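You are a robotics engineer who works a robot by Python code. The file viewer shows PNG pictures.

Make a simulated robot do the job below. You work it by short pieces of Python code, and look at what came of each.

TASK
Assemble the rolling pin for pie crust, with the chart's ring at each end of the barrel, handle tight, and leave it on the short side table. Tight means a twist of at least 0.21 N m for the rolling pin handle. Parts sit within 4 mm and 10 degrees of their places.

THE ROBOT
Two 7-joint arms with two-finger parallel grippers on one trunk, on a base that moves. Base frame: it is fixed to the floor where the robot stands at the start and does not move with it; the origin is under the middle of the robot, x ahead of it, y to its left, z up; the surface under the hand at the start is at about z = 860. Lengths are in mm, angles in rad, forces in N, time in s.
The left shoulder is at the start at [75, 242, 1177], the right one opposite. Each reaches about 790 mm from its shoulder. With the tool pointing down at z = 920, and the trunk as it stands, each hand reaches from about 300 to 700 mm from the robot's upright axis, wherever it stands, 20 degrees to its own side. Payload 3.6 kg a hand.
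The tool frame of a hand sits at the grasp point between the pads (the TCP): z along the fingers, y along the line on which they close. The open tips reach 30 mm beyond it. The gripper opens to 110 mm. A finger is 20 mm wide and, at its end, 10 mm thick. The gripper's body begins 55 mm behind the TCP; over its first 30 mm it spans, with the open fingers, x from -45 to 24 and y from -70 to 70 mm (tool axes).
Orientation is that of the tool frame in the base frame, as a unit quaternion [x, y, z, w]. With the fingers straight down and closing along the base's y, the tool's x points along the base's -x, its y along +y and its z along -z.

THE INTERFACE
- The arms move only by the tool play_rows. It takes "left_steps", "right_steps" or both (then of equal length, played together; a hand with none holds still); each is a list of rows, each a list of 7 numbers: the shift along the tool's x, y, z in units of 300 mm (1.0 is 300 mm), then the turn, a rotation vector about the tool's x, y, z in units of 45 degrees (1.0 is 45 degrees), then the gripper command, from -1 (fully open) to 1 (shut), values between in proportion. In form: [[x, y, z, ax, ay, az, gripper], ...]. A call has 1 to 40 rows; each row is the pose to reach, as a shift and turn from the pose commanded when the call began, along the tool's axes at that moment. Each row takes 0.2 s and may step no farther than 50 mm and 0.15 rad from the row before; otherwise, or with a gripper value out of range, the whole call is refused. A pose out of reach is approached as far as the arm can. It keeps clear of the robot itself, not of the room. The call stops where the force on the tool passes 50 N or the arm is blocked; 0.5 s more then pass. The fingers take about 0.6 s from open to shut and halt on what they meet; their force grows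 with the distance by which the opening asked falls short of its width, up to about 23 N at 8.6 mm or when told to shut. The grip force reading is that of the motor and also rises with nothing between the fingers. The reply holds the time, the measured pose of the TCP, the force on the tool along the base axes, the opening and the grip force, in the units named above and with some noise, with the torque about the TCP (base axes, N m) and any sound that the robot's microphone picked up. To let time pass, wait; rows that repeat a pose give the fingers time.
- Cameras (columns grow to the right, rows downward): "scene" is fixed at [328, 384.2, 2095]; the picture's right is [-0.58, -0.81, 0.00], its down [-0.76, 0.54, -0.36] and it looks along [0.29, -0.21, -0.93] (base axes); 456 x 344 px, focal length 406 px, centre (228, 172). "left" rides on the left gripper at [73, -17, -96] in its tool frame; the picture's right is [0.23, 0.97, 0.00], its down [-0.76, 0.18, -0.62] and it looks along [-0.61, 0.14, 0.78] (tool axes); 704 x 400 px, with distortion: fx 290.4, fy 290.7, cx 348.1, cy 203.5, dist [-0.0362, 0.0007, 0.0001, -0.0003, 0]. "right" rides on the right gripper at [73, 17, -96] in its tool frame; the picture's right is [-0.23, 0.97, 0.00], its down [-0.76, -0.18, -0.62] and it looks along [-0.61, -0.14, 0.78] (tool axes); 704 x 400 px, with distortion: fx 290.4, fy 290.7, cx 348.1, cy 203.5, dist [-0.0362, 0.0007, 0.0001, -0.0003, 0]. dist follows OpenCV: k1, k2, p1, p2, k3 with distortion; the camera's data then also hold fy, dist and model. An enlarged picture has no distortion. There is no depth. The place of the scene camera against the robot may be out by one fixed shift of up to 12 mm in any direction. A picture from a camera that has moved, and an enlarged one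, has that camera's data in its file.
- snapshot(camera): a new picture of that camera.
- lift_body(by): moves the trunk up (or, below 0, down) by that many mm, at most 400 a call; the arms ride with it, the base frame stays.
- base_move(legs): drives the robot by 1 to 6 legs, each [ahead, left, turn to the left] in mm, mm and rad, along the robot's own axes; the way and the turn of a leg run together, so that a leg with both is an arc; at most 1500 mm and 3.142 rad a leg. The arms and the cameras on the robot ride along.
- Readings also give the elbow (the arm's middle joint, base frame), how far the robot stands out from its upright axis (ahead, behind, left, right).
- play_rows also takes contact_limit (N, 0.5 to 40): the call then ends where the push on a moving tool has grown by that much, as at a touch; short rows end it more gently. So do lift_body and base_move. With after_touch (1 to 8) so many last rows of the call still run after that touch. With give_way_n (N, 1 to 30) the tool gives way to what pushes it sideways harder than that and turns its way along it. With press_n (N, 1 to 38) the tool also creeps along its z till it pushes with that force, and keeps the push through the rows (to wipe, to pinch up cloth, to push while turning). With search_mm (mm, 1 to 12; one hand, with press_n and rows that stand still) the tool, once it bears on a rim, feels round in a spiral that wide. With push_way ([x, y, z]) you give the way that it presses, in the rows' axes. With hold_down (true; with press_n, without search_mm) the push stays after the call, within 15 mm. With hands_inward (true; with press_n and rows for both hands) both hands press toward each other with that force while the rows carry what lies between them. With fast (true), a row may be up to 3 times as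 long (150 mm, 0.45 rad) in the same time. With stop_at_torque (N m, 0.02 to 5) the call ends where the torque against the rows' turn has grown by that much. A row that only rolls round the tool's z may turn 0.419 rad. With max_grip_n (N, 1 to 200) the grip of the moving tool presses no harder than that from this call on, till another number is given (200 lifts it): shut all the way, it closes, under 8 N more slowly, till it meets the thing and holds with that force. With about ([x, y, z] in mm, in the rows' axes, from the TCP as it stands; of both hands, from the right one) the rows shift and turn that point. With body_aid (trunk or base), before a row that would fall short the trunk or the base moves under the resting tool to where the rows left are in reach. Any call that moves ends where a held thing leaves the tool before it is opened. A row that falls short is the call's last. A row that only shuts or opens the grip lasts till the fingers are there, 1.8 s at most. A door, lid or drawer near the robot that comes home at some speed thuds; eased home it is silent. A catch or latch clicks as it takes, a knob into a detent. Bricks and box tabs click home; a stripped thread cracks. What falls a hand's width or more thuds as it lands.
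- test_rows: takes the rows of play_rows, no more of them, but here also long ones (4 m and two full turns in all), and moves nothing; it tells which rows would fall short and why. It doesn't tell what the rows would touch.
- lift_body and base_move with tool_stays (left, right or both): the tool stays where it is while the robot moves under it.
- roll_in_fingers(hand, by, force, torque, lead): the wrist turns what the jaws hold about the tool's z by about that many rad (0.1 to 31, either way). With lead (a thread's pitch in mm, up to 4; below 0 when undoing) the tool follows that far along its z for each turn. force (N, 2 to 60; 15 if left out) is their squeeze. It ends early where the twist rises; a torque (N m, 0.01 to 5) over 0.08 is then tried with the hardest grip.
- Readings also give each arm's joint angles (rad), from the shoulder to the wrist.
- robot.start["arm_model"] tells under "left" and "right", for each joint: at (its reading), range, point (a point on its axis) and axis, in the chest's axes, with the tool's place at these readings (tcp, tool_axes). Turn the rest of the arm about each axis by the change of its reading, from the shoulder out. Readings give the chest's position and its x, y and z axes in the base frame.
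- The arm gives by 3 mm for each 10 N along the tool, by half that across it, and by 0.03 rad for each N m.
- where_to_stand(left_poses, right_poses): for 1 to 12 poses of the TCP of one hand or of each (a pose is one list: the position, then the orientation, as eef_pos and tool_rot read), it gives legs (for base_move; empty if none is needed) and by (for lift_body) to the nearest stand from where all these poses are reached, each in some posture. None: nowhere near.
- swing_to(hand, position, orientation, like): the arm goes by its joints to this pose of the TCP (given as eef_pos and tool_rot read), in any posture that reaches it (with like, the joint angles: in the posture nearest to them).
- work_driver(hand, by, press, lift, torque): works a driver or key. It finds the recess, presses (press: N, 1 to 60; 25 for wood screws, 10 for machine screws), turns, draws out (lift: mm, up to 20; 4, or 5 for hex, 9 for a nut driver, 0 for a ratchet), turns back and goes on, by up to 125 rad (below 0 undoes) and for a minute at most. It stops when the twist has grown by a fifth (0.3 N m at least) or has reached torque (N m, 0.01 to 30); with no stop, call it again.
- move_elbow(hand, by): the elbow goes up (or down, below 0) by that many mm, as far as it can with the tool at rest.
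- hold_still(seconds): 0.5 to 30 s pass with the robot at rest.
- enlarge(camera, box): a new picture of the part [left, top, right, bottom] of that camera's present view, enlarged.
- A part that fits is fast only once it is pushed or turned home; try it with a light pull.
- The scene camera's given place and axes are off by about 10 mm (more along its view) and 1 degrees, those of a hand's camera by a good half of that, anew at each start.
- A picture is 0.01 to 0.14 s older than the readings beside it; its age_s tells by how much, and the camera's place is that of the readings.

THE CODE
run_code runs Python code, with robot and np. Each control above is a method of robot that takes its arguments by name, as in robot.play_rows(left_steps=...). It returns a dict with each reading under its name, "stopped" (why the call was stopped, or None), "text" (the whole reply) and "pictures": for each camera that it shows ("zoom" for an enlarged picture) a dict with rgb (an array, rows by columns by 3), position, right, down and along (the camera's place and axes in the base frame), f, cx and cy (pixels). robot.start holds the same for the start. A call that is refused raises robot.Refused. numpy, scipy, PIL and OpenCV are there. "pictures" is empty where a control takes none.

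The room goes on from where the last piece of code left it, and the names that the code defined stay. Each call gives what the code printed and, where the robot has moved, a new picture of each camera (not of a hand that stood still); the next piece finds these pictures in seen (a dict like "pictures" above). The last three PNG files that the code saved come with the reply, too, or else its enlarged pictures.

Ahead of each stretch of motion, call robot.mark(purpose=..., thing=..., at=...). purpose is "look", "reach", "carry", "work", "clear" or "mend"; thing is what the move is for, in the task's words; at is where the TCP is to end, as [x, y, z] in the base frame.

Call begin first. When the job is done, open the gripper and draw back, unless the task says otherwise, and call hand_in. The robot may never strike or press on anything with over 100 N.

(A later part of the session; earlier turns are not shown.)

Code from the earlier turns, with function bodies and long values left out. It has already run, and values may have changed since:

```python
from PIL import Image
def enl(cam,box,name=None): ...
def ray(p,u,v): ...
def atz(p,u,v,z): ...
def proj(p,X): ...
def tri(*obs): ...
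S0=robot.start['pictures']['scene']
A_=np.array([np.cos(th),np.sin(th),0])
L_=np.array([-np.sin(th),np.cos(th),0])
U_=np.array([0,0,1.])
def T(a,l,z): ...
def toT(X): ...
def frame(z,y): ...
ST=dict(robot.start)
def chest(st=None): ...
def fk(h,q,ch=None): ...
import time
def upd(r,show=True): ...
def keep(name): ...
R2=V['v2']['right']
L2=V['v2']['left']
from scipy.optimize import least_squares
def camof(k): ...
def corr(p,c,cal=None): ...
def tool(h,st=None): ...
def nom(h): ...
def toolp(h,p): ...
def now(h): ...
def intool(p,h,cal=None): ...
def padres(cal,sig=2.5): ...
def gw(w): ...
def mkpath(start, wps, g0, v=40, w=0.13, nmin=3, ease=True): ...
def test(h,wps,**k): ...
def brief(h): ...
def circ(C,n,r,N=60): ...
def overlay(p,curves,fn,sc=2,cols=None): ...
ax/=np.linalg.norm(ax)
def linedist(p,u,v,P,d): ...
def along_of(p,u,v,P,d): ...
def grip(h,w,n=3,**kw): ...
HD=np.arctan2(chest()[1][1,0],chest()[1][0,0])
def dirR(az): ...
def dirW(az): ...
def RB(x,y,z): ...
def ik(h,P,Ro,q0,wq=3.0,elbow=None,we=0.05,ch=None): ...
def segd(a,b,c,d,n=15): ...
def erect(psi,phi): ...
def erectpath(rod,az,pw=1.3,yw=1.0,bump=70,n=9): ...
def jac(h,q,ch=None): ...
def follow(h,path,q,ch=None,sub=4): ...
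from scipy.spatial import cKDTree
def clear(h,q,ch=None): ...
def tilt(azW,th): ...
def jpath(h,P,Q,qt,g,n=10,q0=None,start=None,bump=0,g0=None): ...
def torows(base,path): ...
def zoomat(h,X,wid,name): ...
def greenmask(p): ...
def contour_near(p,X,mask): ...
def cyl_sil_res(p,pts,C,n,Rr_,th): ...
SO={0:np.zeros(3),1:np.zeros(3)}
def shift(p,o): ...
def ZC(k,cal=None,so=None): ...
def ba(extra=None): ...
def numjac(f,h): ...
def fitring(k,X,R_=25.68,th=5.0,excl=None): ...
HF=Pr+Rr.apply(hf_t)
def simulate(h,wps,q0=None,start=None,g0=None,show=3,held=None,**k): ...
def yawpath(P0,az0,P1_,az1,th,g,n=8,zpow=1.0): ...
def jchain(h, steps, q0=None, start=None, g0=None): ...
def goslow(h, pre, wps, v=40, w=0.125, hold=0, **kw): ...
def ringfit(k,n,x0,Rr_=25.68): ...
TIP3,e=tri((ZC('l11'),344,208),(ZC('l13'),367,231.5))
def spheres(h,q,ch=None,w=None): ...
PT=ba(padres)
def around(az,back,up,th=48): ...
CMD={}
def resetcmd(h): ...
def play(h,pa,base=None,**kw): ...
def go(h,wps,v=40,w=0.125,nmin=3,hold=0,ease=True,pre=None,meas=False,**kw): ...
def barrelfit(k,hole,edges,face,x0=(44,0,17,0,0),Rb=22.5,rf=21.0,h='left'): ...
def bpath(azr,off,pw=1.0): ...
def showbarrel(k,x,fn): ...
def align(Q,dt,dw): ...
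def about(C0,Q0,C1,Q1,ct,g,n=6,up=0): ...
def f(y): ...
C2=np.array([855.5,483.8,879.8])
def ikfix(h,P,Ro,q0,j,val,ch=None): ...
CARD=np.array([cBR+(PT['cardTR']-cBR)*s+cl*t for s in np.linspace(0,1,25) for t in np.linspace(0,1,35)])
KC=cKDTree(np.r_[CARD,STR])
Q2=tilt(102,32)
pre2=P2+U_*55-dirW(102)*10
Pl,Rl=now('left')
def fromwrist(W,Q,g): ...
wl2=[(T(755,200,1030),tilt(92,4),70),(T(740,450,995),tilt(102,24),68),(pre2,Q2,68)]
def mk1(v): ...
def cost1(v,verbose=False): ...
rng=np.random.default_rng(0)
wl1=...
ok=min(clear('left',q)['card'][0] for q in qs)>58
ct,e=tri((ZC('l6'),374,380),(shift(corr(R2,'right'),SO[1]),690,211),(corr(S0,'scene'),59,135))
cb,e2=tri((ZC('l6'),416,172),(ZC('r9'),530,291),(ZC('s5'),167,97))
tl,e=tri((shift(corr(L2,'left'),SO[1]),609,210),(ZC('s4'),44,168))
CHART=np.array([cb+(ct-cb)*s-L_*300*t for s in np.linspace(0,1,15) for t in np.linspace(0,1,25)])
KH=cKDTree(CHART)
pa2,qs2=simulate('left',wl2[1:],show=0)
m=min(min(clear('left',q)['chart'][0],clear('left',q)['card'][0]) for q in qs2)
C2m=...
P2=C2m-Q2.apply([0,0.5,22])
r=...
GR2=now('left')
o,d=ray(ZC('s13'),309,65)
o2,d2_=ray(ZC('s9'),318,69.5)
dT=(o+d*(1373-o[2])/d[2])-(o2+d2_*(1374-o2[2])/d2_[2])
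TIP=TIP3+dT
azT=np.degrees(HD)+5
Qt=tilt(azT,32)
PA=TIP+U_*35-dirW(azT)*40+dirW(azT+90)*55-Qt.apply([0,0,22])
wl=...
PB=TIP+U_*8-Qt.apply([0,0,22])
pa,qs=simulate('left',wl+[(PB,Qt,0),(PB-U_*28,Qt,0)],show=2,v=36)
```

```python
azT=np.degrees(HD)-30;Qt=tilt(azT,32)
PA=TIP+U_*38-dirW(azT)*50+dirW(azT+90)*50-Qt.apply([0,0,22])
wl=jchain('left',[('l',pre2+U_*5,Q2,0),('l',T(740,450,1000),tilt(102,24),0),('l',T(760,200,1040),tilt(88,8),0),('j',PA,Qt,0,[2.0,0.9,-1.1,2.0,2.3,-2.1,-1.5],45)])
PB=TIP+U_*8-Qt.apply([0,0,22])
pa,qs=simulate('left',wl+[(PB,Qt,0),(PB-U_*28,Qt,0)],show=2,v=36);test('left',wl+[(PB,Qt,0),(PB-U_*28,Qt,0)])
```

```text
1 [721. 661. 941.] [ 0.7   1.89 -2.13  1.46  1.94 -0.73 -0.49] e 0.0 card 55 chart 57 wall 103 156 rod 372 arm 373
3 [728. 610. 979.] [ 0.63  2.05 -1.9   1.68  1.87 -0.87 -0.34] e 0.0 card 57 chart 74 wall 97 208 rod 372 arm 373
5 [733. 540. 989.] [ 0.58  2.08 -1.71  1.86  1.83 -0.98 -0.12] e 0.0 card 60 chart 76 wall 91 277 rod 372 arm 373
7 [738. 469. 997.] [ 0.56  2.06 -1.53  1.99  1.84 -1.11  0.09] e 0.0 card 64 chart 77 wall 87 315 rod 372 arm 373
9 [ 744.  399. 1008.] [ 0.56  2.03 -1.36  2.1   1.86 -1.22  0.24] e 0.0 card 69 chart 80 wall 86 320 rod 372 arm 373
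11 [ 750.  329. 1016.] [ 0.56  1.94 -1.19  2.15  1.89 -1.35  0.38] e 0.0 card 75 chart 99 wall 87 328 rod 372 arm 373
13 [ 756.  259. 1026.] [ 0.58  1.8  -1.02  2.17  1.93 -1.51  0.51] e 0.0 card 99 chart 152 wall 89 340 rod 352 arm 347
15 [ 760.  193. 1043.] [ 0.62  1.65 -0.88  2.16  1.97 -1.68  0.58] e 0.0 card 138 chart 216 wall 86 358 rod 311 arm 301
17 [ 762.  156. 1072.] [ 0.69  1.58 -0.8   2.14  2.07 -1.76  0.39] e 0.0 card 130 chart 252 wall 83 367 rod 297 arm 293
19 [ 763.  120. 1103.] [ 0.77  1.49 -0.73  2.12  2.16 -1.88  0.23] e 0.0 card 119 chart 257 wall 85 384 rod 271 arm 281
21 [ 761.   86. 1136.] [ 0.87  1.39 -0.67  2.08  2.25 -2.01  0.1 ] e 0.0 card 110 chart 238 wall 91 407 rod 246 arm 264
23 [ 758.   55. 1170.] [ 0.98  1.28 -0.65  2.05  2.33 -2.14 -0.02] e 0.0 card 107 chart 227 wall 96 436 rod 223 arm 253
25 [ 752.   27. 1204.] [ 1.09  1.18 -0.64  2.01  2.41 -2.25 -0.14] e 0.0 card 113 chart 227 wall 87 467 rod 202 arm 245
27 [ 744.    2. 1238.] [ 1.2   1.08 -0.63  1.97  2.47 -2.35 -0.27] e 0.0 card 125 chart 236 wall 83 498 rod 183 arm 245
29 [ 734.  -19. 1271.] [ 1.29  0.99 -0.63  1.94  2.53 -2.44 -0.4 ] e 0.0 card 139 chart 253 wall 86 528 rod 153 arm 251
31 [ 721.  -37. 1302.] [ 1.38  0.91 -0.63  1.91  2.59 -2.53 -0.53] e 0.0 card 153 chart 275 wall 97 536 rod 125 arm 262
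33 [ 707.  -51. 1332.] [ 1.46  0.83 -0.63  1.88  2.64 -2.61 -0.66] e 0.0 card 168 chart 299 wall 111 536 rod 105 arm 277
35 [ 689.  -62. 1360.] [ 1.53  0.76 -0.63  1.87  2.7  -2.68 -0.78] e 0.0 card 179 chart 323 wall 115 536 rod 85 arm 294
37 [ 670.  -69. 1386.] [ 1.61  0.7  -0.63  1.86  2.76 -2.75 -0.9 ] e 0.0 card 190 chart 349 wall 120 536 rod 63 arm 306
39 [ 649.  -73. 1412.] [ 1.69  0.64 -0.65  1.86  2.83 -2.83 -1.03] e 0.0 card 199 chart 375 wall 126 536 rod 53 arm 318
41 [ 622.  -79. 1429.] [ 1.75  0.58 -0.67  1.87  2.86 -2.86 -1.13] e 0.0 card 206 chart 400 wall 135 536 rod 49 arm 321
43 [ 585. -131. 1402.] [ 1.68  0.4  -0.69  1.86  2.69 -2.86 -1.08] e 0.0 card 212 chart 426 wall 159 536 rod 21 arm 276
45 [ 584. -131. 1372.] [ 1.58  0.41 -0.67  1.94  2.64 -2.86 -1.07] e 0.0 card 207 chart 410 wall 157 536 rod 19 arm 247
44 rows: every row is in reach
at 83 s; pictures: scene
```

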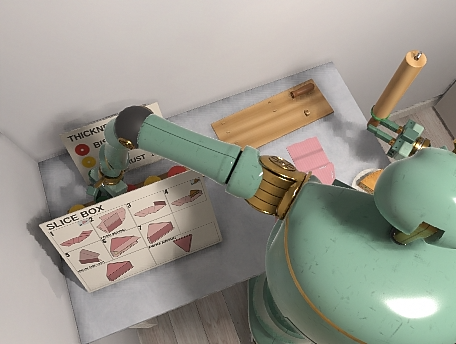

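```python
head=[(pre2+U_*5,Q2,0),(T(740,450,1000),tilt(102,24),0)]
pah=mkpath(now('left'),head,0);qh=follow('left',pah,ST['left_joint angles'])[-1]
rodp=np.linspace(HF-U_*5,TIP-U_*20,30)
def mk2(v):
    az=v[-1];Qt=tilt(az,32);PA=TIP+U_*38-dirW(az)*50+dirW(az+90)*50-Qt.apply([0,0,22])
    return [(T(*u[:3]),tilt(u[3],u[4]),0) for u in v[:-1].reshape(-1,5)]+[(PA,Qt,0)],(TIP-U_*15-Qt.apply([0,0,22]),Qt,0)
def cost2(v):
    w,fin=mk2(v);pa=mkpath(head[-1][:2],w,0,v=50,w=0.17,ease=False);qs=follow('left',pa+[fin],qh);c=len(pa)*0.8
    for i,q in enumerate(qs):
        c+=max(0,q[4]-2.6)**2*100+max(0,-q[5]-2.4)**2*100+max(0,q[3]-2.4)**2*200+max(0,-q[2]-2.4)**2*200
        if i==len(pa): break
        S=spheres('left',q);C=np.array([s[0] for s in S]);r_=np.array([s[1] for s in S])
        dr=np.min(np.linalg.norm(C[:,None]-rodp[None],axis=2).min(1)-r_);dc=np.min(KC.query(C)[0]-r_);dw=np.min(928-C@A_-r_);dh=np.min(KH.query(C)[0]-r_)
        c+=max(0,min(55+12*(len(pa)-1-i),85)-dr)**2*0.02+max(0,65-dc)**2*0.01+max(0,65-dw)**2*0.01+max(0,65-dh)**2*0.01
    Ps=np.array([head[-1][0]]+[x_[0] for x_ in w]);return c+np.linalg.norm(np.diff(Ps,axis=0),axis=1).sum()*0.03
v=np.r_[[755,230,1030,100,25],[755,60,1130,50,35],[715,-40,1300,-20,35],np.degrees(HD)-10.]
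best=cost2(v);t0=time.time();sg=np.r_[np.tile([10,14,14,7,6.],3),6];print(best)
while time.time()-t0<45:
    u=v+sg*rng.normal(size=16)*(rng.random(16)<0.35);c=cost2(u)
    if c<best: best,v=c,u
print(best,v.round());w,fin=mk2(v)
pa,qs=simulate('left',head+w+[(fin[0]+U_*25,fin[1],0),fin],show=2,v=36);test('left',head+w+[(fin[0]+U_*25,fin[1],0),fin])
```

```text
599.5200211625825
41.2906613743323 [ 765.  304. 1037.   56.   11.  754.  169. 1123.   19.  -12.  725.   17.
 1292.  -75.   41. -100.]
1 [721. 661. 941.] [ 0.7   1.89 -2.13  1.46  1.94 -0.73 -0.49] e 0.0 card 55 chart 57 wall 103 156 rod 372 arm 373
3 [727. 610. 978.] [ 0.63  2.04 -1.9   1.69  1.86 -0.87 -0.33] e 0.0 card 56 chart 74 wall 98 208 rod 372 arm 373
5 [731. 540. 988.] [ 0.58  2.08 -1.72  1.87  1.82 -0.98 -0.11] e 0.0 card 59 chart 76 wall 93 277 rod 372 arm 373
7 [737. 470. 996.] [ 0.56  2.06 -1.54  2.    1.83 -1.11  0.1 ] e 0.0 card 63 chart 77 wall 87 315 rod 372 arm 373
9 [ 746.  414. 1008.] [ 0.57  2.05 -1.41  2.1   1.8  -1.2   0.11] e 0.0 card 67 chart 76 wall 90 317 rod 372 arm 373
11 [ 755.  370. 1018.] [ 0.61  2.03 -1.32  2.18  1.75 -1.24  0.01] e 0.0 card 66 chart 78 wall 91 317 rod 372 arm 373
13 [ 762.  328. 1029.] [ 0.65  2.   -1.25  2.23  1.73 -1.27 -0.13] e 0.0 card 75 chart 106 wall 90 317 rod 372 arm 373
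15 [ 767.  283. 1046.] [ 0.69  1.97 -1.16  2.24  1.81 -1.3  -0.34] e 0.0 card 93 chart 152 wall 89 317 rod 372 arm 373
17 [ 763.  233. 1075.] [ 0.75  1.91 -1.03  2.21  2.02 -1.41 -0.55] e 0.0 card 124 chart 185 wall 88 321 rod 361 arm 357
19 [ 757.  187. 1108.] [ 0.79  1.81 -0.9   2.17  2.23 -1.55 -0.71] e 0.0 card 159 chart 218 wall 78 331 rod 331 arm 331
21 [ 752.  154. 1135.] [ 0.83  1.72 -0.79  2.17  2.3  -1.68 -0.78] e 0.0 card 152 chart 259 wall 78 343 rod 299 arm 300
23 [ 749.  129. 1158.] [ 0.88  1.64 -0.7   2.23  2.25 -1.81 -0.8 ] e 0.0 card 142 chart 297 wall 82 357 rod 264 arm 281
25 [ 747.  109. 1179.] [ 0.92  1.56 -0.65  2.28  2.21 -1.9  -0.88] e 0.0 card 134 chart 280 wall 89 370 rod 237 arm 269
27 [ 745.   90. 1199.] [ 0.97  1.51 -0.61  2.32  2.15 -1.95 -1.  ] e 0.0 card 130 chart 269 wall 99 382 rod 215 arm 261
29 [ 742.   72. 1220.] [ 1.    1.46 -0.56  2.36  2.1  -1.97 -1.17] e 0.0 card 126 chart 261 wall 113 393 rod 197 arm 256
31 [ 738.   54. 1243.] [ 1.03  1.4  -0.52  2.38  2.05 -1.97 -1.35] e 0.0 card 122 chart 253 wall 130 405 rod 183 arm 255
33 [ 731.   33. 1271.] [ 1.07  1.32 -0.47  2.38  2.03 -1.99 -1.54] e 0.0 card 120 chart 243 wall 129 425 rod 170 arm 258
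35 [ 717.    5. 1311.] [ 1.26  1.17 -0.52  2.3   2.15 -2.13 -1.66] e 0.0 card 131 chart 246 wall 115 473 rod 151 arm 271
37 [ 689.  -24. 1370.] [ 1.6   0.99 -0.7   2.12  2.41 -2.32 -1.59] e 0.0 card 168 chart 299 wall 108 533 rod 113 arm 303
39 [ 653.  -57. 1420.] [ 1.82  0.8  -0.82  1.93  2.58 -2.41 -1.58] e 0.0 card 197 chart 365 wall 118 536 rod 72 arm 328
41 [ 606. -107. 1423.] [ 1.85  0.61 -0.87  1.83  2.53 -2.4  -1.56] e 0.0 card 210 chart 412 wall 137 536 rod 28 arm 305
43 [ 585. -131. 1385.] [ 1.75  0.54 -0.87  1.9   2.4  -2.36 -1.53] e 0.0 card 209 chart 409 wall 142 536 rod 20 arm 260
44 [ 585. -131. 1377.] [ 1.73  0.54 -0.87  1.92  2.38 -2.35 -1.53] e 0.0 card 207 chart 404 wall 140 536 rod 19 arm 252
43 rows: every row is in reach
at 83 s; pictures: scene
```

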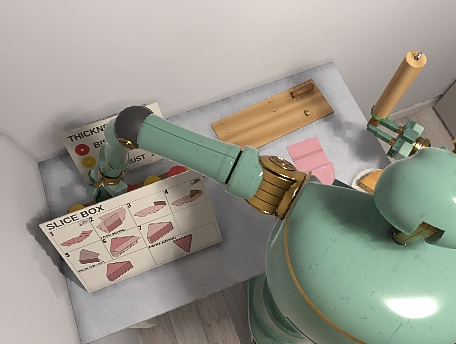

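```python
Qt=fin[1];azT=v[-1]
robot.mark(purpose='carry',thing='second green pie crust ring',at=[float(u) for u in fin[0]])
c0=CMD['left']
r=go('left',head+w,v=36,pre=[(c0[0]+U_*d,c0[1],0) for d in(5,16,32)])
p=zoomat('left',TIP,150,'l30')
Pl,Rl=now('left');p=zoomat('left',Pl+Rl.apply([0,0,22]),260,'l31')
p=zoomat('scene',TIP-U_*100,110,'s14')
print(proj(ZC('l30'),TIP),now('right')[0])
n2=GR2[1].inv().apply(U_);c2=ringfit('l31',n2,[0,0.5,22.])
```

```text
stopped: None | t 93.5 | P [ 594.4 -228.9 1428.8] z [-0.097 -0.522 -0.847] x [-0.154 -0.833  0.531]
 F [0.2, -0.5, -0.9] T [0.0, -0.04, 0.0] w 50.2 gf 22.4 q [1.883, 0.726, -0.88, 1.85, 2.59, -2.374, -1.648] elb [769.7, 5.8, 1389.5]
 extra {"left joints allow a turn about the tool's z of": [1.745, -5.585]}
 err [ 0.1 -0.3 -1.2] [-0.06  0.07 -0.16]
[349.5   202.979] [ 511.068 -292.547 1049.387]
ring mid [-0.168  0.404 20.824] 0.4900145532858795
at 93 s; pictures: scene, left, 452_zoom.png, 455_zoom.png, 457_zoom.png
```

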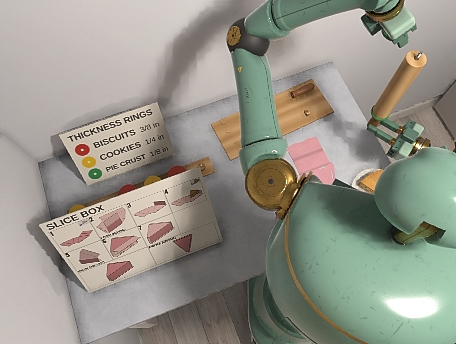

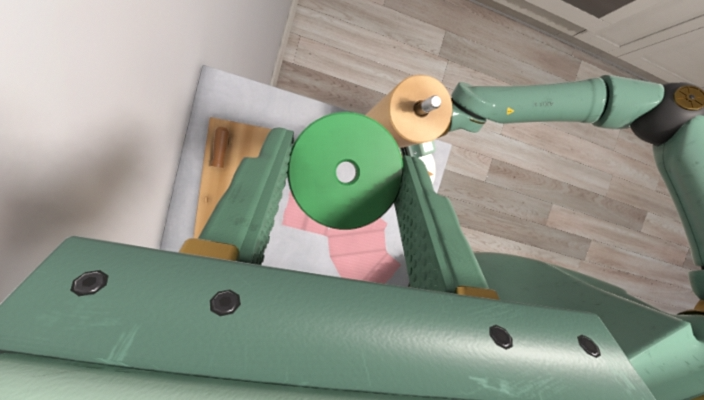

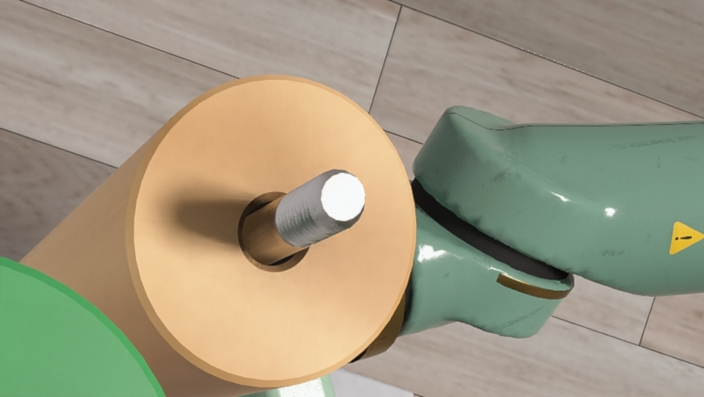

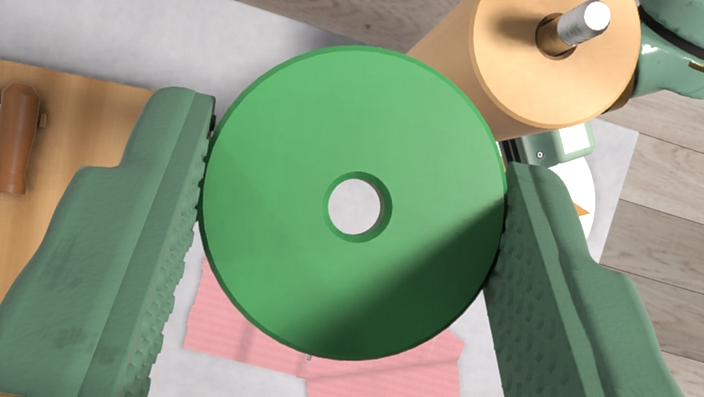

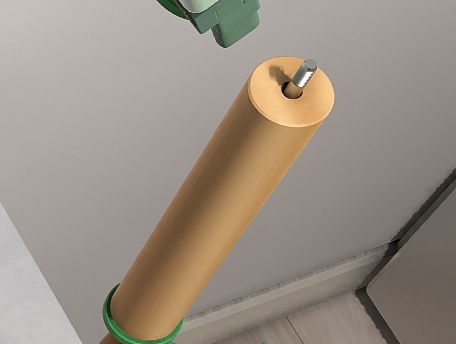

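```python
TIP2=atz(ZC('l30'),343,197,1373.3);print(TIP2)
PB=TIP2+U_*7.5-Qt.apply(c2)
r=go('left',[(PB+U_*16+(Pl-PB)*[0.3,0.3,0],Qt,0),(PB,Qt,0)],v=25,hold=1)
Pl,Rl=now('left');p=zoomat('left',Pl+Rl.apply(c2),118,'l32');p=ZC('l32')
Cw=Pl+Rl.apply(c2);nw=Rl.apply(n2);print(Cw-TIP2,nw)
overlay(p,[circ(Cw+nw*2.5,nw,5.9),circ(Cw+nw*1.2,nw,4.6),circ(TIP2,U_,3)],'o.png',cols=[(0,255,255),(0,255,255),(255,0,0)])
```

```text
[ 534.92  -281.079 1373.3  ]
stopped: None | t 95.1 | P [ 537.6 -271.4 1395.8] z [-0.096 -0.521 -0.848] x [-0.153 -0.834  0.529]
 F [0.2, 0.0, -0.2] T [0.02, -0.02, -0.02] w 50.2 gf 23.2 q [1.813, 0.553, -0.922, 1.857, 2.398, -2.299, -1.588] elb [740.0, -42.5, 1380.6]
 extra {"left joints allow a turn about the tool's z of": [1.745, -5.585]}
 err [ 0.3 -1.  -2.7] [ 0.04  0.06 -0.08]
[ 0.294 -0.997  4.77 ] [-0.    -0.003  1.   ]
at 95 s; pictures: scene, left, o.png
```

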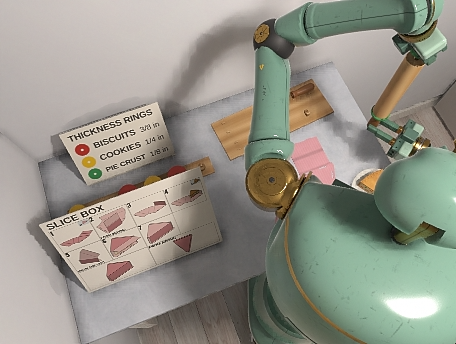

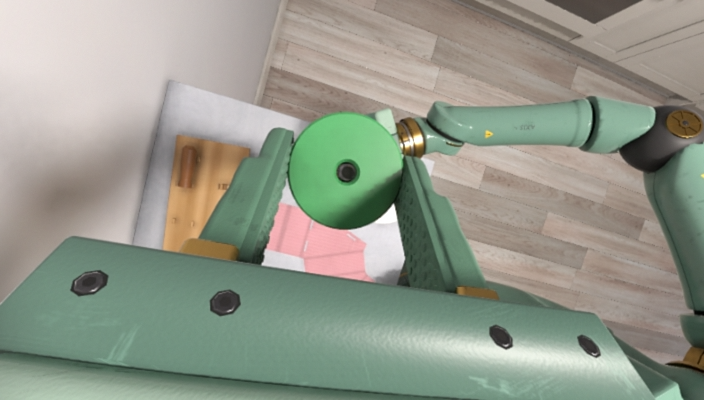

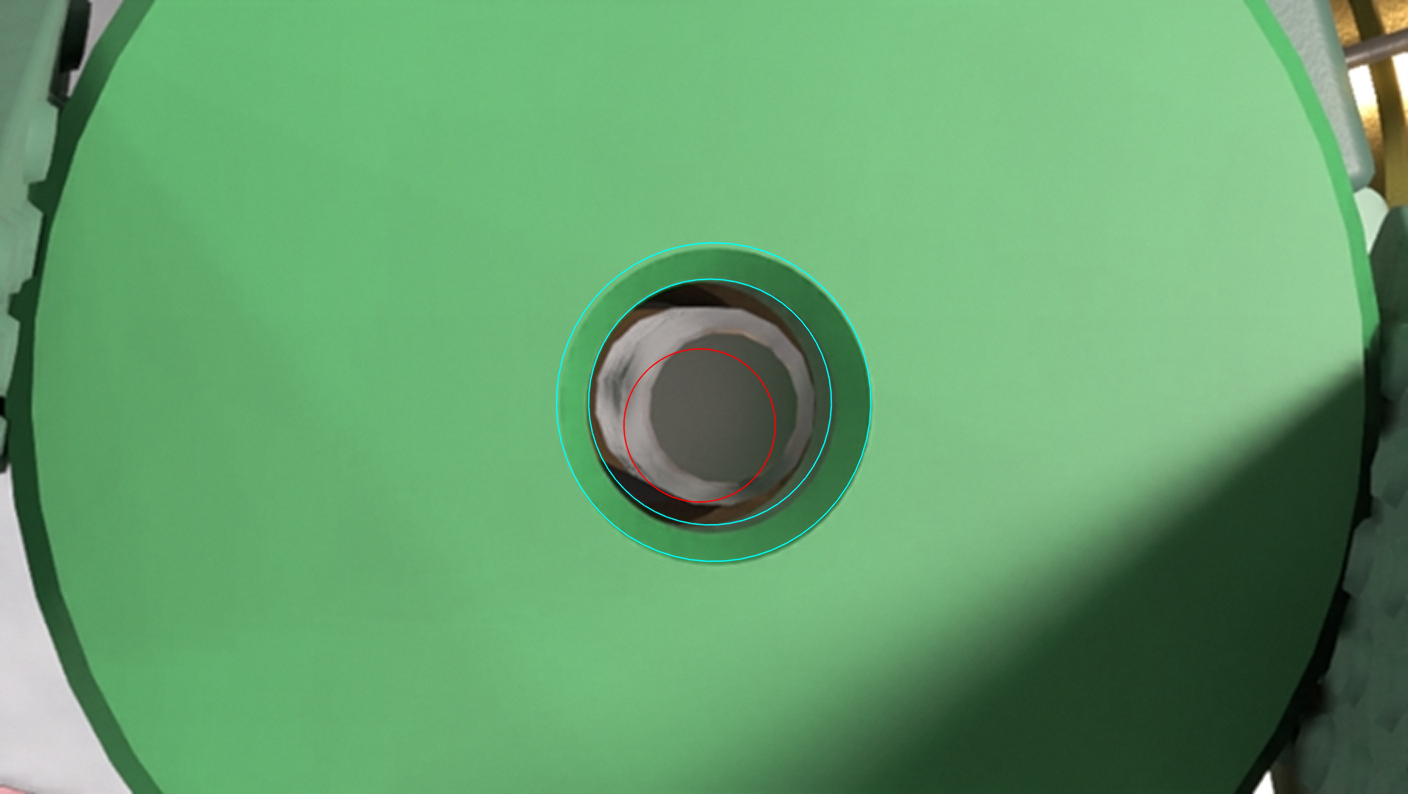

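```python
T4,e=tri((ZC('l30'),343,197),(ZC('l32'),362,203.5));T4b=atz(ZC('l32'),362,203.5,T4[2]);print(T4,e,T4b)
zb=T4[2]+along_of(ZC('l30'),275,231,T4,U_);print('barrel top',zb)
off=(T4b-Cw)*[1,1,0];dz=Cw[2]-(zb+4.5);print(off,dz)
r=go('left',[(Pl+off-U_*3,Rl,0),(Pl+off-U_*dz,Rl,0)],v=5,meas=True,contact_limit=3)
Pl,Rl=now('left');p=zoomat('left',Pl+Rl.apply(c2),260,'l33')
print(Pl+Rl.apply(c2)-T4b,ST['right_force'],ST['right_wrist_torque'])
```

```text
[ 533.598 -281.778 1370.269] [0.0, 0.0] [ 533.582 -281.759 1370.269]
barrel top 1346.5248904453629
[-1.632  0.317 -0.   ] 27.04510938181693
stopped: None | t 97.0 | P [ 535.9 -271.8 1370.3] z [-0.098 -0.522 -0.847] x [-0.152 -0.834  0.531]
 F [-0.2, 0.6, -0.3] T [-0.03, 0.0, 0.0] w 50.2 gf 23.3 q [1.74, 0.572, -0.916, 1.932, 2.334, -2.264, -1.587] elb [749.8, -45.2, 1355.2]
 extra {"left joints allow a turn about the tool's z of": [1.745, -5.585]}
 err [-0.  -0.7  1.5] [-0.09  0.08  0.02]
[ -0.066  -0.743 -17.679] [0.4, 0.1, -3.8] [-0.03, 0.12, 0.02]
at 97 s; pictures: scene, right, left, 473_zoom.png
```

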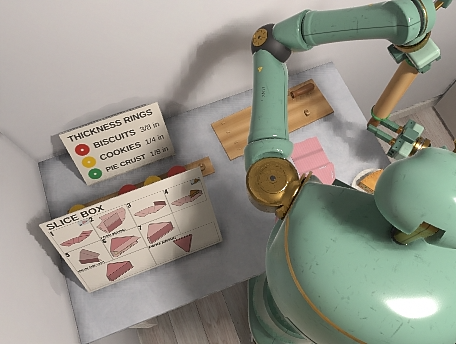

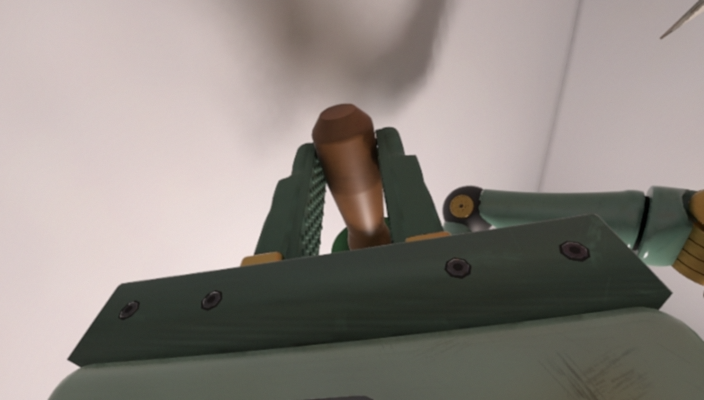

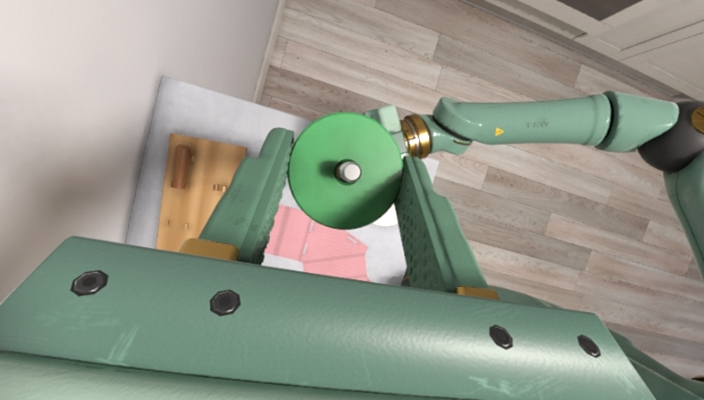

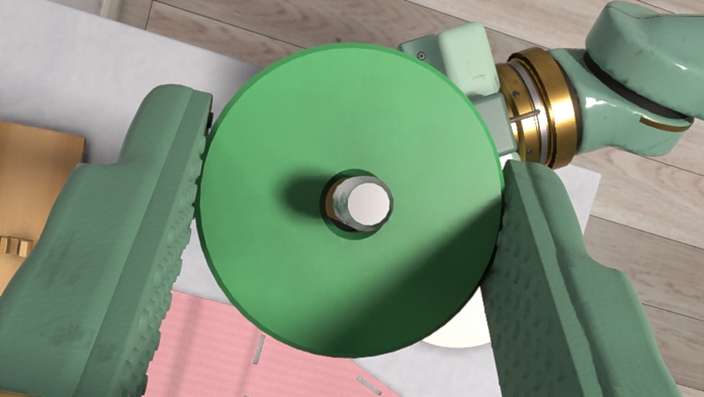

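```python
robot.mark(purpose='clear',thing='second green pie crust ring',at=[float(u) for u in Pl+U_*55])
r=grip('left',70,1)
p=zoomat('left',Pl+Rl.apply(c2),260,'l34')
p=enl('left',[130,120,290,211],'l35')
T5=atz(ZC('l34'),368,204,1371);print(T5,proj(ZC('l35'),PT['lface']),proj(ZC('l35'),PT['lface']-ax*86))
TIP=np.array([533.8,-281.6,1371.])
for dz in(0,-70):
    Ps=TIP+U_*(68+dz);q=np.array([2.2,0.4,-1.5,1.2,2.3,-2.3,0])
    for v3 in(-1.2,-1.5,-1.8,-2.1,-2.4):
        q,e=ikfix('left',Ps,tilt(np.degrees(HD)+90,0),q,2,v3);print(dz,q.round(2),round(e,1),fk('left',q)[2][3].round())
for azr in(20,0,-20,-40,-60,-80,-100,-120):
    Qh=erect(azr,90);Ph_=TIP-U_*4-Qh.apply([48,0,25]);out=[]
    for v3 in(-0.5,-1.0,-1.5):
        q,e=ikfix('left',Ph_,Qh,np.array([1.4,0.8,v3,2.0,1.5,-0.9,0.3]),2,v3);out.append((q.round(2),round(e)))
    print(azr,*out)
```

```text
stopped: None | t 97.7 | P [ 536.  -271.6 1370.1] z [-0.098 -0.521 -0.848] x [-0.151 -0.834  0.53 ]
 F [0.2, 0.6, 0.0] T [-0.02, 0.03, -0.04] w 70.4 gf 0.1 q [1.74, 0.572, -0.916, 1.932, 2.335, -2.264, -1.587] elb [749.8, -45.2, 1355.2]
 extra {'left_mean force': [0.18, 0.03, 0.2], 'right_mean force': [0.04, 0.13, -3.99], "left joints allow a turn about the tool's z of": [1.745, -5.585]}
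[ 533.5   -282.473 1371.   ] [222.781 298.219] [247.208 111.023]
0 [ 2.14  0.3  -1.28  1.21  3.49 -3.14  1.09] 10.6 [ 666.  -73. 1466.]
0 [ 2.26  0.29 -1.5   1.17  4.05 -3.57  1.42] 0.0 [ 656.  -58. 1492.]
0 [ 2.43  0.28 -1.8   1.17  4.51 -3.89  1.57] 0.0 [ 643.  -35. 1524.]
0 [ 2.58  0.22 -2.1   1.17  4.87 -4.09  1.58] 0.0 [ 617.  -15. 1553.]
0 [ 2.72  0.11 -2.4   1.17  5.2  -4.24  1.5 ] 0.0 [ 580.   -1. 1575.]
-70 [ 1.95  0.35 -1.2   1.41  3.6  -3.35  1.39] 0.0 [ 689.  -85. 1413.]
-70 [ 2.14  0.39 -1.5   1.41  4.23 -3.86  1.76] 0.0 [ 689.  -59. 1457.]
-70 [ 2.34  0.37 -1.8   1.41  4.61 -4.15  1.85] 0.0 [ 675.  -36. 1499.]
-70 [ 2.52  0.3  -2.1   1.41  4.95 -4.37  1.83] 0.0 [ 646.  -16. 1537.]
-70 [ 2.69  0.17 -2.4   1.41  5.29 -4.54  1.72] 0.0 [ 601.   -0. 1569.]
20 (array([ 0.55, -0.82, -0.56,  2.25, -0.8 , -1.54,  0.36]), 7) (array([ 1.15, -0.08, -0.86,  2.25,  0.78, -3.14,  2.02]), 17) (array([ 2.26,  0.34, -1.65,  2.26,  2.32, -3.14,  3.46]), 20)
0 (array([ 0.89, -0.32, -0.5 ,  2.46,  0.26, -2.28,  0.88]), 0) (array([ 1.52,  0.4 , -1.  ,  2.46,  1.41, -2.85,  2.39]), 0) (array([ 2.07,  0.56, -1.5 ,  2.46,  1.42, -2.41,  2.59]), 0)
-20 (array([ 1.12,  0.35, -0.5 ,  2.53,  1.04, -2.11,  1.41]), 0) (array([ 1.57,  0.78, -1.  ,  2.53,  1.01, -1.77,  1.79]), 0) (array([ 2.05,  0.88, -1.5 ,  2.53,  0.94, -1.56,  2.02]), 0)
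-40 (array([ 1.13,  0.79, -0.5 ,  2.44,  1.17, -1.26,  1.09]), 0) (array([ 1.54,  1.06, -1.  ,  2.44,  0.96, -0.93,  1.33]), 0) (array([ 1.99,  1.13, -1.5 ,  2.44,  0.77, -0.77,  1.56]), 0)
-60 (array([ 1.1 ,  0.92, -0.5 ,  2.23,  1.7 , -0.81,  0.38]), 0) (array([ 1.48,  1.14, -1.  ,  2.23,  1.72, -0.45,  0.29]), 0) (array([ 1.91,  1.19, -1.5 ,  2.23,  1.81, -0.23,  0.16]), 0)
-80 (array([ 1.12,  0.82, -0.5 ,  1.94,  2.42, -1.02, -0.22]), 0) (array([ 1.46,  1.04, -1.  ,  1.94,  2.77, -0.75, -0.62]), 0) (array([ 1.86,  1.11, -1.5 ,  1.94,  3.16, -0.67, -0.99]), 0)
-100 (array([ 1.2 ,  0.63, -0.5 ,  1.61,  2.83, -1.51, -0.32]), 0) (array([ 1.48,  0.85, -1.  ,  1.61,  3.16, -1.29, -0.69]), 0) (array([ 1.82,  0.92, -1.5 ,  1.61,  3.49, -1.24, -0.98]), 0)
-120 (array([ 1.32,  0.41, -0.5 ,  1.23,  3.2 , -2.08, -0.16]), 0) (array([ 1.53,  0.61, -1.  ,  1.23,  3.47, -1.89, -0.52]), 0) (array([ 1.8 ,  0.68, -1.5 ,  1.23,  3.79, -1.85, -0.78]), 0)
at 98 s; pictures: scene, right, left, 478_zoom.png, 479_zoom.png
```

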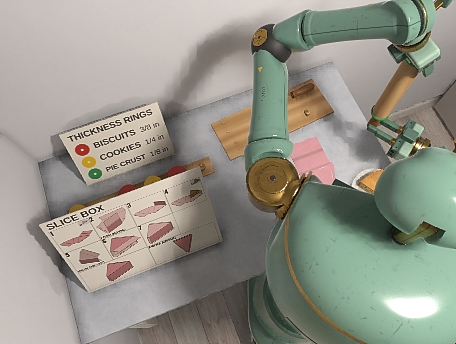

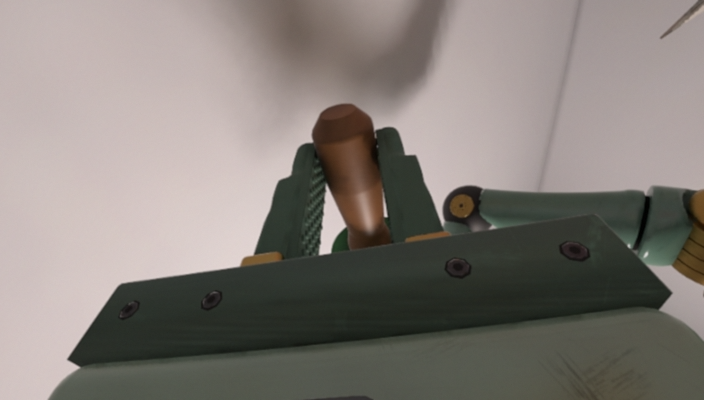

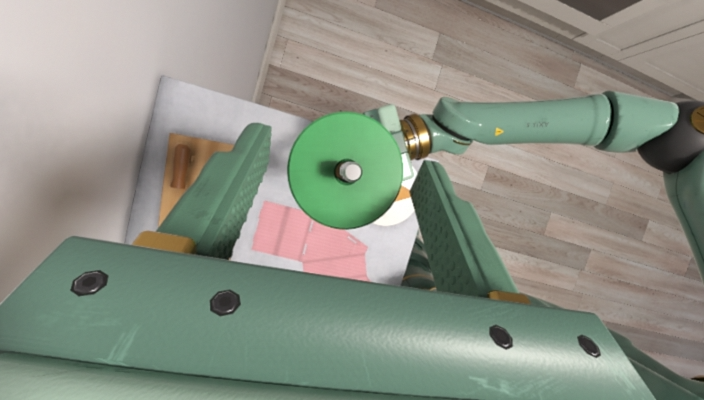

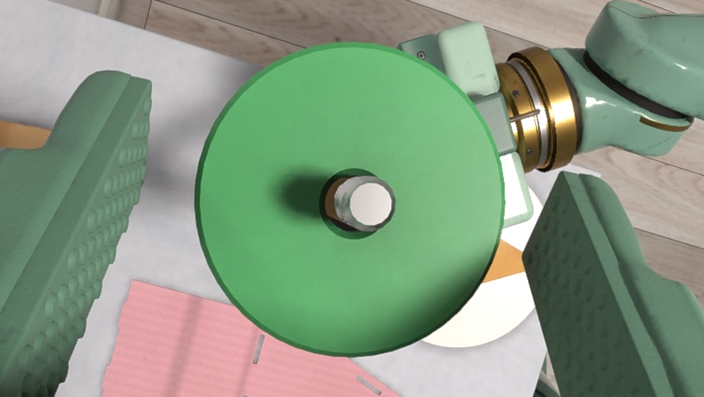

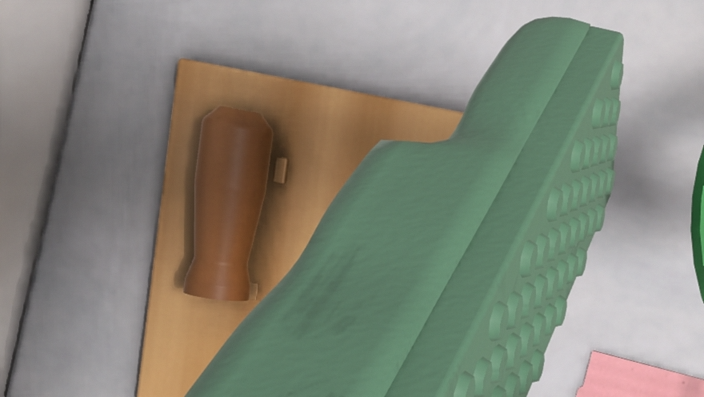

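```python
print('edge',[toT(atz(ZC('l35'),u,v,860)).round() for u,v in((92,0),(50,190),(8,390))],toT(atz(ZC('l35'),217,296,879.5)).round(),toT(atz(ZC('l35'),236,110,879.5)).round())
LF=PT['lface'].copy();axl=dirW(80.2);ayl=np.cross(-U_,axl);lean=np.radians(11)
zl=-U_*np.cos(lean)+ayl*np.sin(lean);Qg=frame(zl,np.cross(zl,axl));Pg=LF-axl*50-Qg.apply([0,0,24.5]);preg=Pg-Qg.apply([0,0,60])
Pl,Rl=CMD['left']
wl=jchain('left',[('l',Pl+U_*48-dirW(azT)*12,Rl,70),('l',Pl+U_*50-dirW(azT)*45+dirW(azT+90)*70,tilt(azT+20,32),66),('j',preg,Qg,44,[1.4,0.5,-1.5,1.3,1.9,-1.4,1.1],0)])
pa,qs=simulate('left',wl+[(Pg,Qg,42)],show=2,v=36);test('left',wl+[(Pg,Qg,42)])
```

```text
edge [array([ 931., -153.,  860.]), array([933., -64., 860.]), array([934.,  33., 860.])] [846. -37. 880.] [ 854. -121.  880.]
1 [ 585. -125. 1411.] [ 1.86  0.57 -0.93  1.85  2.45 -2.3  -1.58] e 0.0 card 214 chart 423 wall 143 537 rod 35 arm 285
3 [ 627.  -94. 1420.] [ 1.95  0.7  -1.01  1.87  2.49 -2.34 -1.44] e 0.0 card 211 chart 410 wall 133 537 rod 29 arm 308
5 [ 660.  -88. 1412.] [ 1.98  0.75 -1.09  1.84  2.48 -2.34 -1.29] e 0.0 card 209 chart 402 wall 129 537 rod 44 arm 313
7 [ 675. -108. 1379.] [ 1.92  0.75 -1.14  1.8   2.39 -2.26 -1.14] e 0.0 card 206 chart 392 wall 126 537 rod 50 arm 290
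9 [ 691. -122. 1347.] [ 1.87  0.75 -1.19  1.75  2.32 -2.18 -0.99] e 0.0 card 203 chart 383 wall 124 537 rod 58 arm 273
11 [ 708. -133. 1312.] [ 1.81  0.74 -1.24  1.7   2.26 -2.11 -0.83] e 0.0 card 200 chart 374 wall 122 537 rod 70 arm 246
13 [ 724. -142. 1274.] [ 1.76  0.74 -1.29  1.65  2.19 -2.04 -0.67] e 0.0 card 198 chart 364 wall 111 537 rod 80 arm 216
15 [ 741. -148. 1233.] [ 1.7   0.74 -1.34  1.6   2.12 -1.97 -0.51] e 0.0 card 193 chart 354 wall 100 537 rod 95 arm 188
17 [ 758. -149. 1189.] [ 1.64  0.74 -1.39  1.55  2.04 -1.9  -0.34] e 0.0 card 188 chart 343 wall 95 537 rod 97 arm 165
19 [ 775. -146. 1143.] [ 1.58  0.74 -1.43  1.5   1.97 -1.82 -0.17] e 0.0 card 183 chart 331 wall 94 537 rod 107 arm 150
21 [ 791. -138. 1094.] [ 1.52  0.73 -1.48  1.44  1.89 -1.75  0.01] e 0.0 card 177 chart 320 wall 75 537 rod 119 arm 148
23 [ 807. -124. 1044.] [ 1.45  0.73 -1.52  1.38  1.81 -1.67  0.2 ] e 0.0 card 171 chart 308 wall 55 537 rod 130 arm 135
25 [ 822. -101.  993.] [ 1.37  0.74 -1.57  1.33  1.72 -1.59  0.39] e 0.0 card 161 chart 293 wall 39 537 rod 142 arm 138
27 [837. -86. 933.] [ 1.27  0.69 -1.59  1.19  1.62 -1.47  0.44] e 0.0 card 153 chart 286 wall 25 537 rod 154 arm 155
29 [842. -87. 903.] [ 1.22  0.65 -1.59  1.09  1.58 -1.39  0.37] e 0.0 card 152 chart 289 wall 21 537 rod 158 arm 149
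30 rows: every row is in reach
at 98 s; pictures: scene
```

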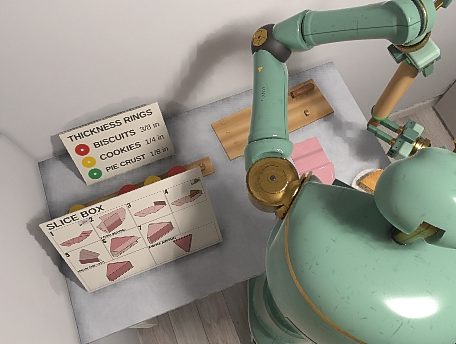

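```python
wl=jchain('left',[('l',Pl+U_*50-dirW(azT)*22,Rl,70),('l',Pl+U_*48-dirW(azT)*55+dirW(azT+90)*105,tilt(azT+20,32),64),('j',preg,Qg,44,[1.4,0.5,-1.5,1.3,1.9,-1.4,1.1],0)])
pa,qs=simulate('left',wl,show=3,v=36)
robot.mark(purpose='reach',thing='loose rolling pin handle',at=[float(u) for u in Pg])
r=go('left',wl,v=36)
p=zoomat('left',LF-axl*40,330,'l36');p=ZC('l36')
PROF=((0,12.6),(6,12.6),(16.3,10.6),(51,13.8),(78,13.6),(85.5,8))
overlay(p,[circ(LF-axl*s_,axl,r_) for s_,r_ in PROF]+[circ(LF,axl,4.5)],'o.png')
p=zoomat('scene',TIP-U_*100,110,'s15');Image.fromarray(p['rgb']).save('s.png')
```

```text
2 [ 597. -103. 1421.] [ 1.92  0.64 -0.97  1.88  2.5  -2.32 -1.51] e 0.0 card 213 chart 418 wall 138 537 rod 36 arm 300
5 [ 688.  -71. 1418.] [ 1.94  0.82 -1.02  1.83  2.48 -2.38 -1.44] e 0.0 card 203 chart 382 wall 123 537 rod 76 arm 331
8 [ 708.  -97. 1371.] [ 1.87  0.8  -1.1   1.77  2.38 -2.27 -1.2 ] e 0.0 card 200 chart 372 wall 120 537 rod 83 arm 300
11 [ 728. -117. 1321.] [ 1.79  0.79 -1.18  1.7   2.28 -2.16 -0.96] e 0.0 card 197 chart 360 wall 110 537 rod 87 arm 265
14 [ 748. -131. 1264.] [ 1.72  0.78 -1.26  1.63  2.17 -2.05 -0.71] e 0.0 card 191 chart 348 wall 88 537 rod 105 arm 225
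17 [ 769. -138. 1201.] [ 1.63  0.77 -1.33  1.55  2.07 -1.94 -0.44] e 0.0 card 185 chart 335 wall 79 537 rod 113 arm 185
20 [ 789. -136. 1132.] [ 1.54  0.76 -1.4   1.48  1.95 -1.83 -0.17] e 0.0 card 178 chart 321 wall 83 537 rod 122 arm 161
23 [ 808. -123. 1060.] [ 1.44  0.74 -1.47  1.39  1.83 -1.72  0.12] e 0.0 card 170 chart 305 wall 55 537 rod 134 arm 145
26 [826. -97. 984.] [ 1.34  0.73 -1.54  1.31  1.69 -1.6   0.42] e 0.0 card 157 chart 289 wall 36 537 rod 145 arm 141
28 [831. -88. 962.] [ 1.3   0.73 -1.55  1.28  1.65 -1.57  0.51] e 0.0 card 154 chart 284 wall 32 537 rod 149 arm 148
stopped: None | t 104.2 | P [ 786.9 -284.2  961.4] z [ 0.187 -0.027 -0.982] x [0.169 0.986 0.005]
 F [-0.3, -0.4, -0.1] T [0.0, -0.02, 0.03] w 43.0 gf 0.0 q [1.285, 0.73, -1.517, 1.283, 1.648, -1.592, 0.51] elb [767.2, -0.6, 1224.8]
 extra {"left joints allow a turn about the tool's z of": [3.491, -2.443]}
 err [ 1.9  1.7 -0.7] [0.3  0.08 0.09]
at 104 s; pictures: scene, left, o.png, s.png
```

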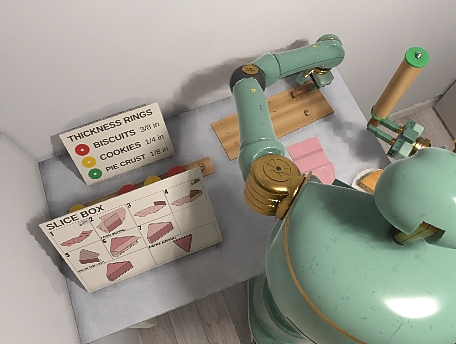

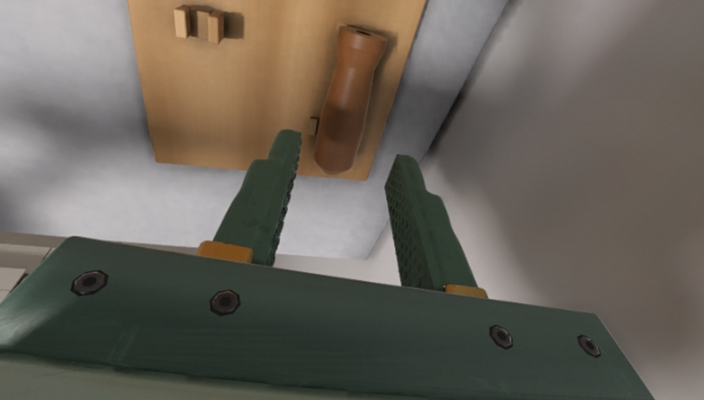

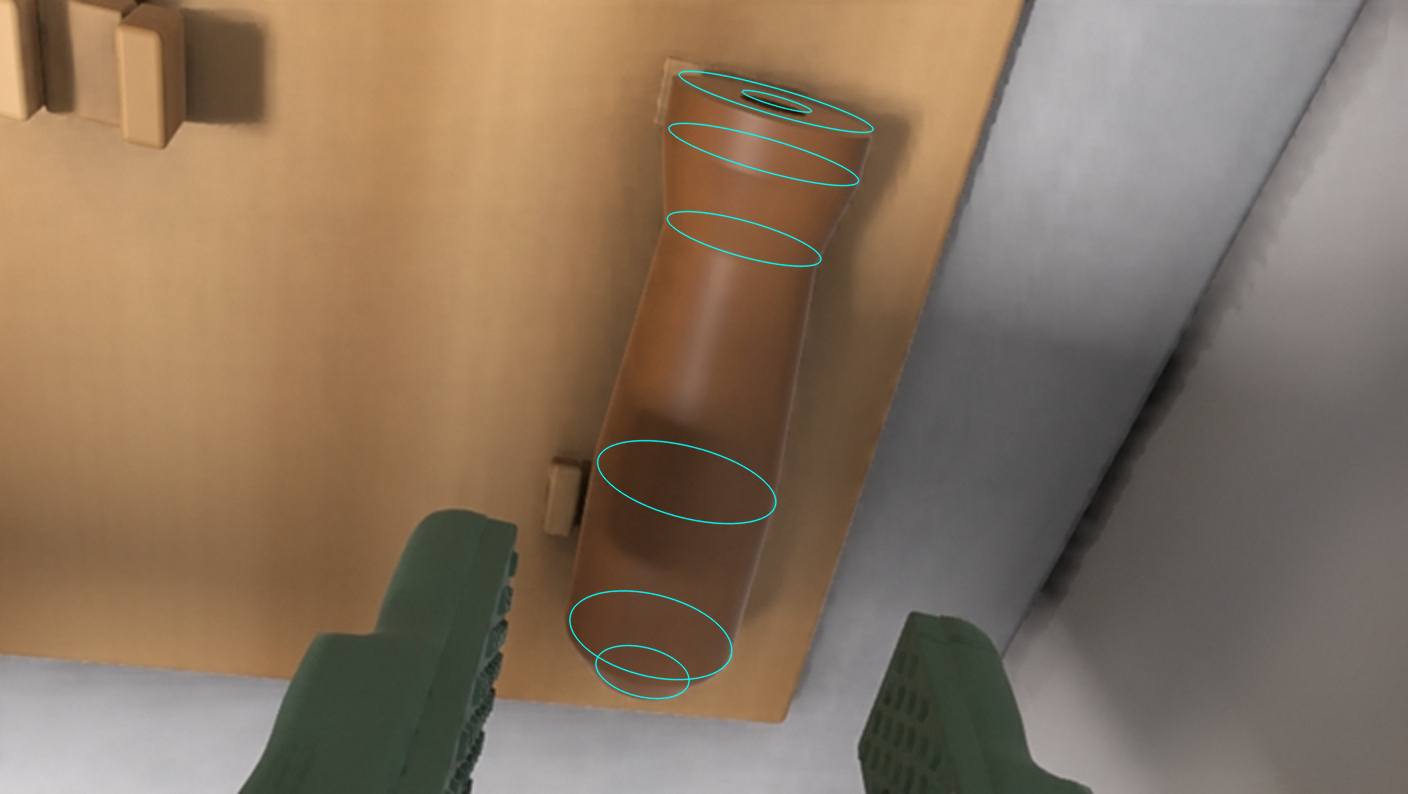

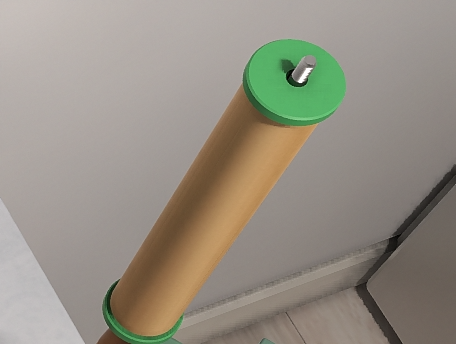

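```python
LF=atz(ZC('l36'),387,52,880);Pg=LF-axl*51-Qg.apply([0,0.4,24.3])
r=go('left',[(Pg-Qg.apply([0,0,15]),Qg,38),(Pg,Qg,38)],v=10,contact_limit=4)
r=grip('left',0,2)
GH=now('left');p=enl('left',[240,0,520,159],'l37')
print(GH[1].inv().apply(LF-GH[0]),GH[1].inv().apply(axl))
```

```text
stopped: None | t 106.9 | P [ 794.5 -289.4  903.7] z [ 0.194 -0.031 -0.98 ] x [0.171 0.985 0.002]
 F [0.2, 0.1, -0.3] T [0.0, 0.0, 0.0] w 39.9 gf 0.0 q [1.187, 0.644, -1.51, 1.096, 1.546, -1.442, 0.386] elb [747.6, -13.0, 1194.2]
 extra {"left joints allow a turn about the tool's z of": [3.316, -2.618]}
 err [-0.7 -0.4 -0.1] [ 0.08 -0.37 -0.06]
stopped: None | t 107.7 | P [ 794.8 -289.   903.2] z [ 0.194 -0.031 -0.981] x [0.171 0.985 0.003]
 F [0.6, -1.1, 0.1] T [0.01, -0.02, 0.0] w 26.8 gf 23.2 q [1.187, 0.644, -1.51, 1.094, 1.546, -1.44, 0.384] elb [747.6, -13.0, 1194.2]
 extra {'left_mean force': [-0.06, 0.36, 0.53], 'right_mean force': [-0.25, 0.1, -4.17], "left joints allow a turn about the tool's z of": [3.316, -2.618]}
[50.906  0.745 23.974] [ 1.    -0.002  0.003]
at 108 s; pictures: scene, left, 502_zoom.png
```

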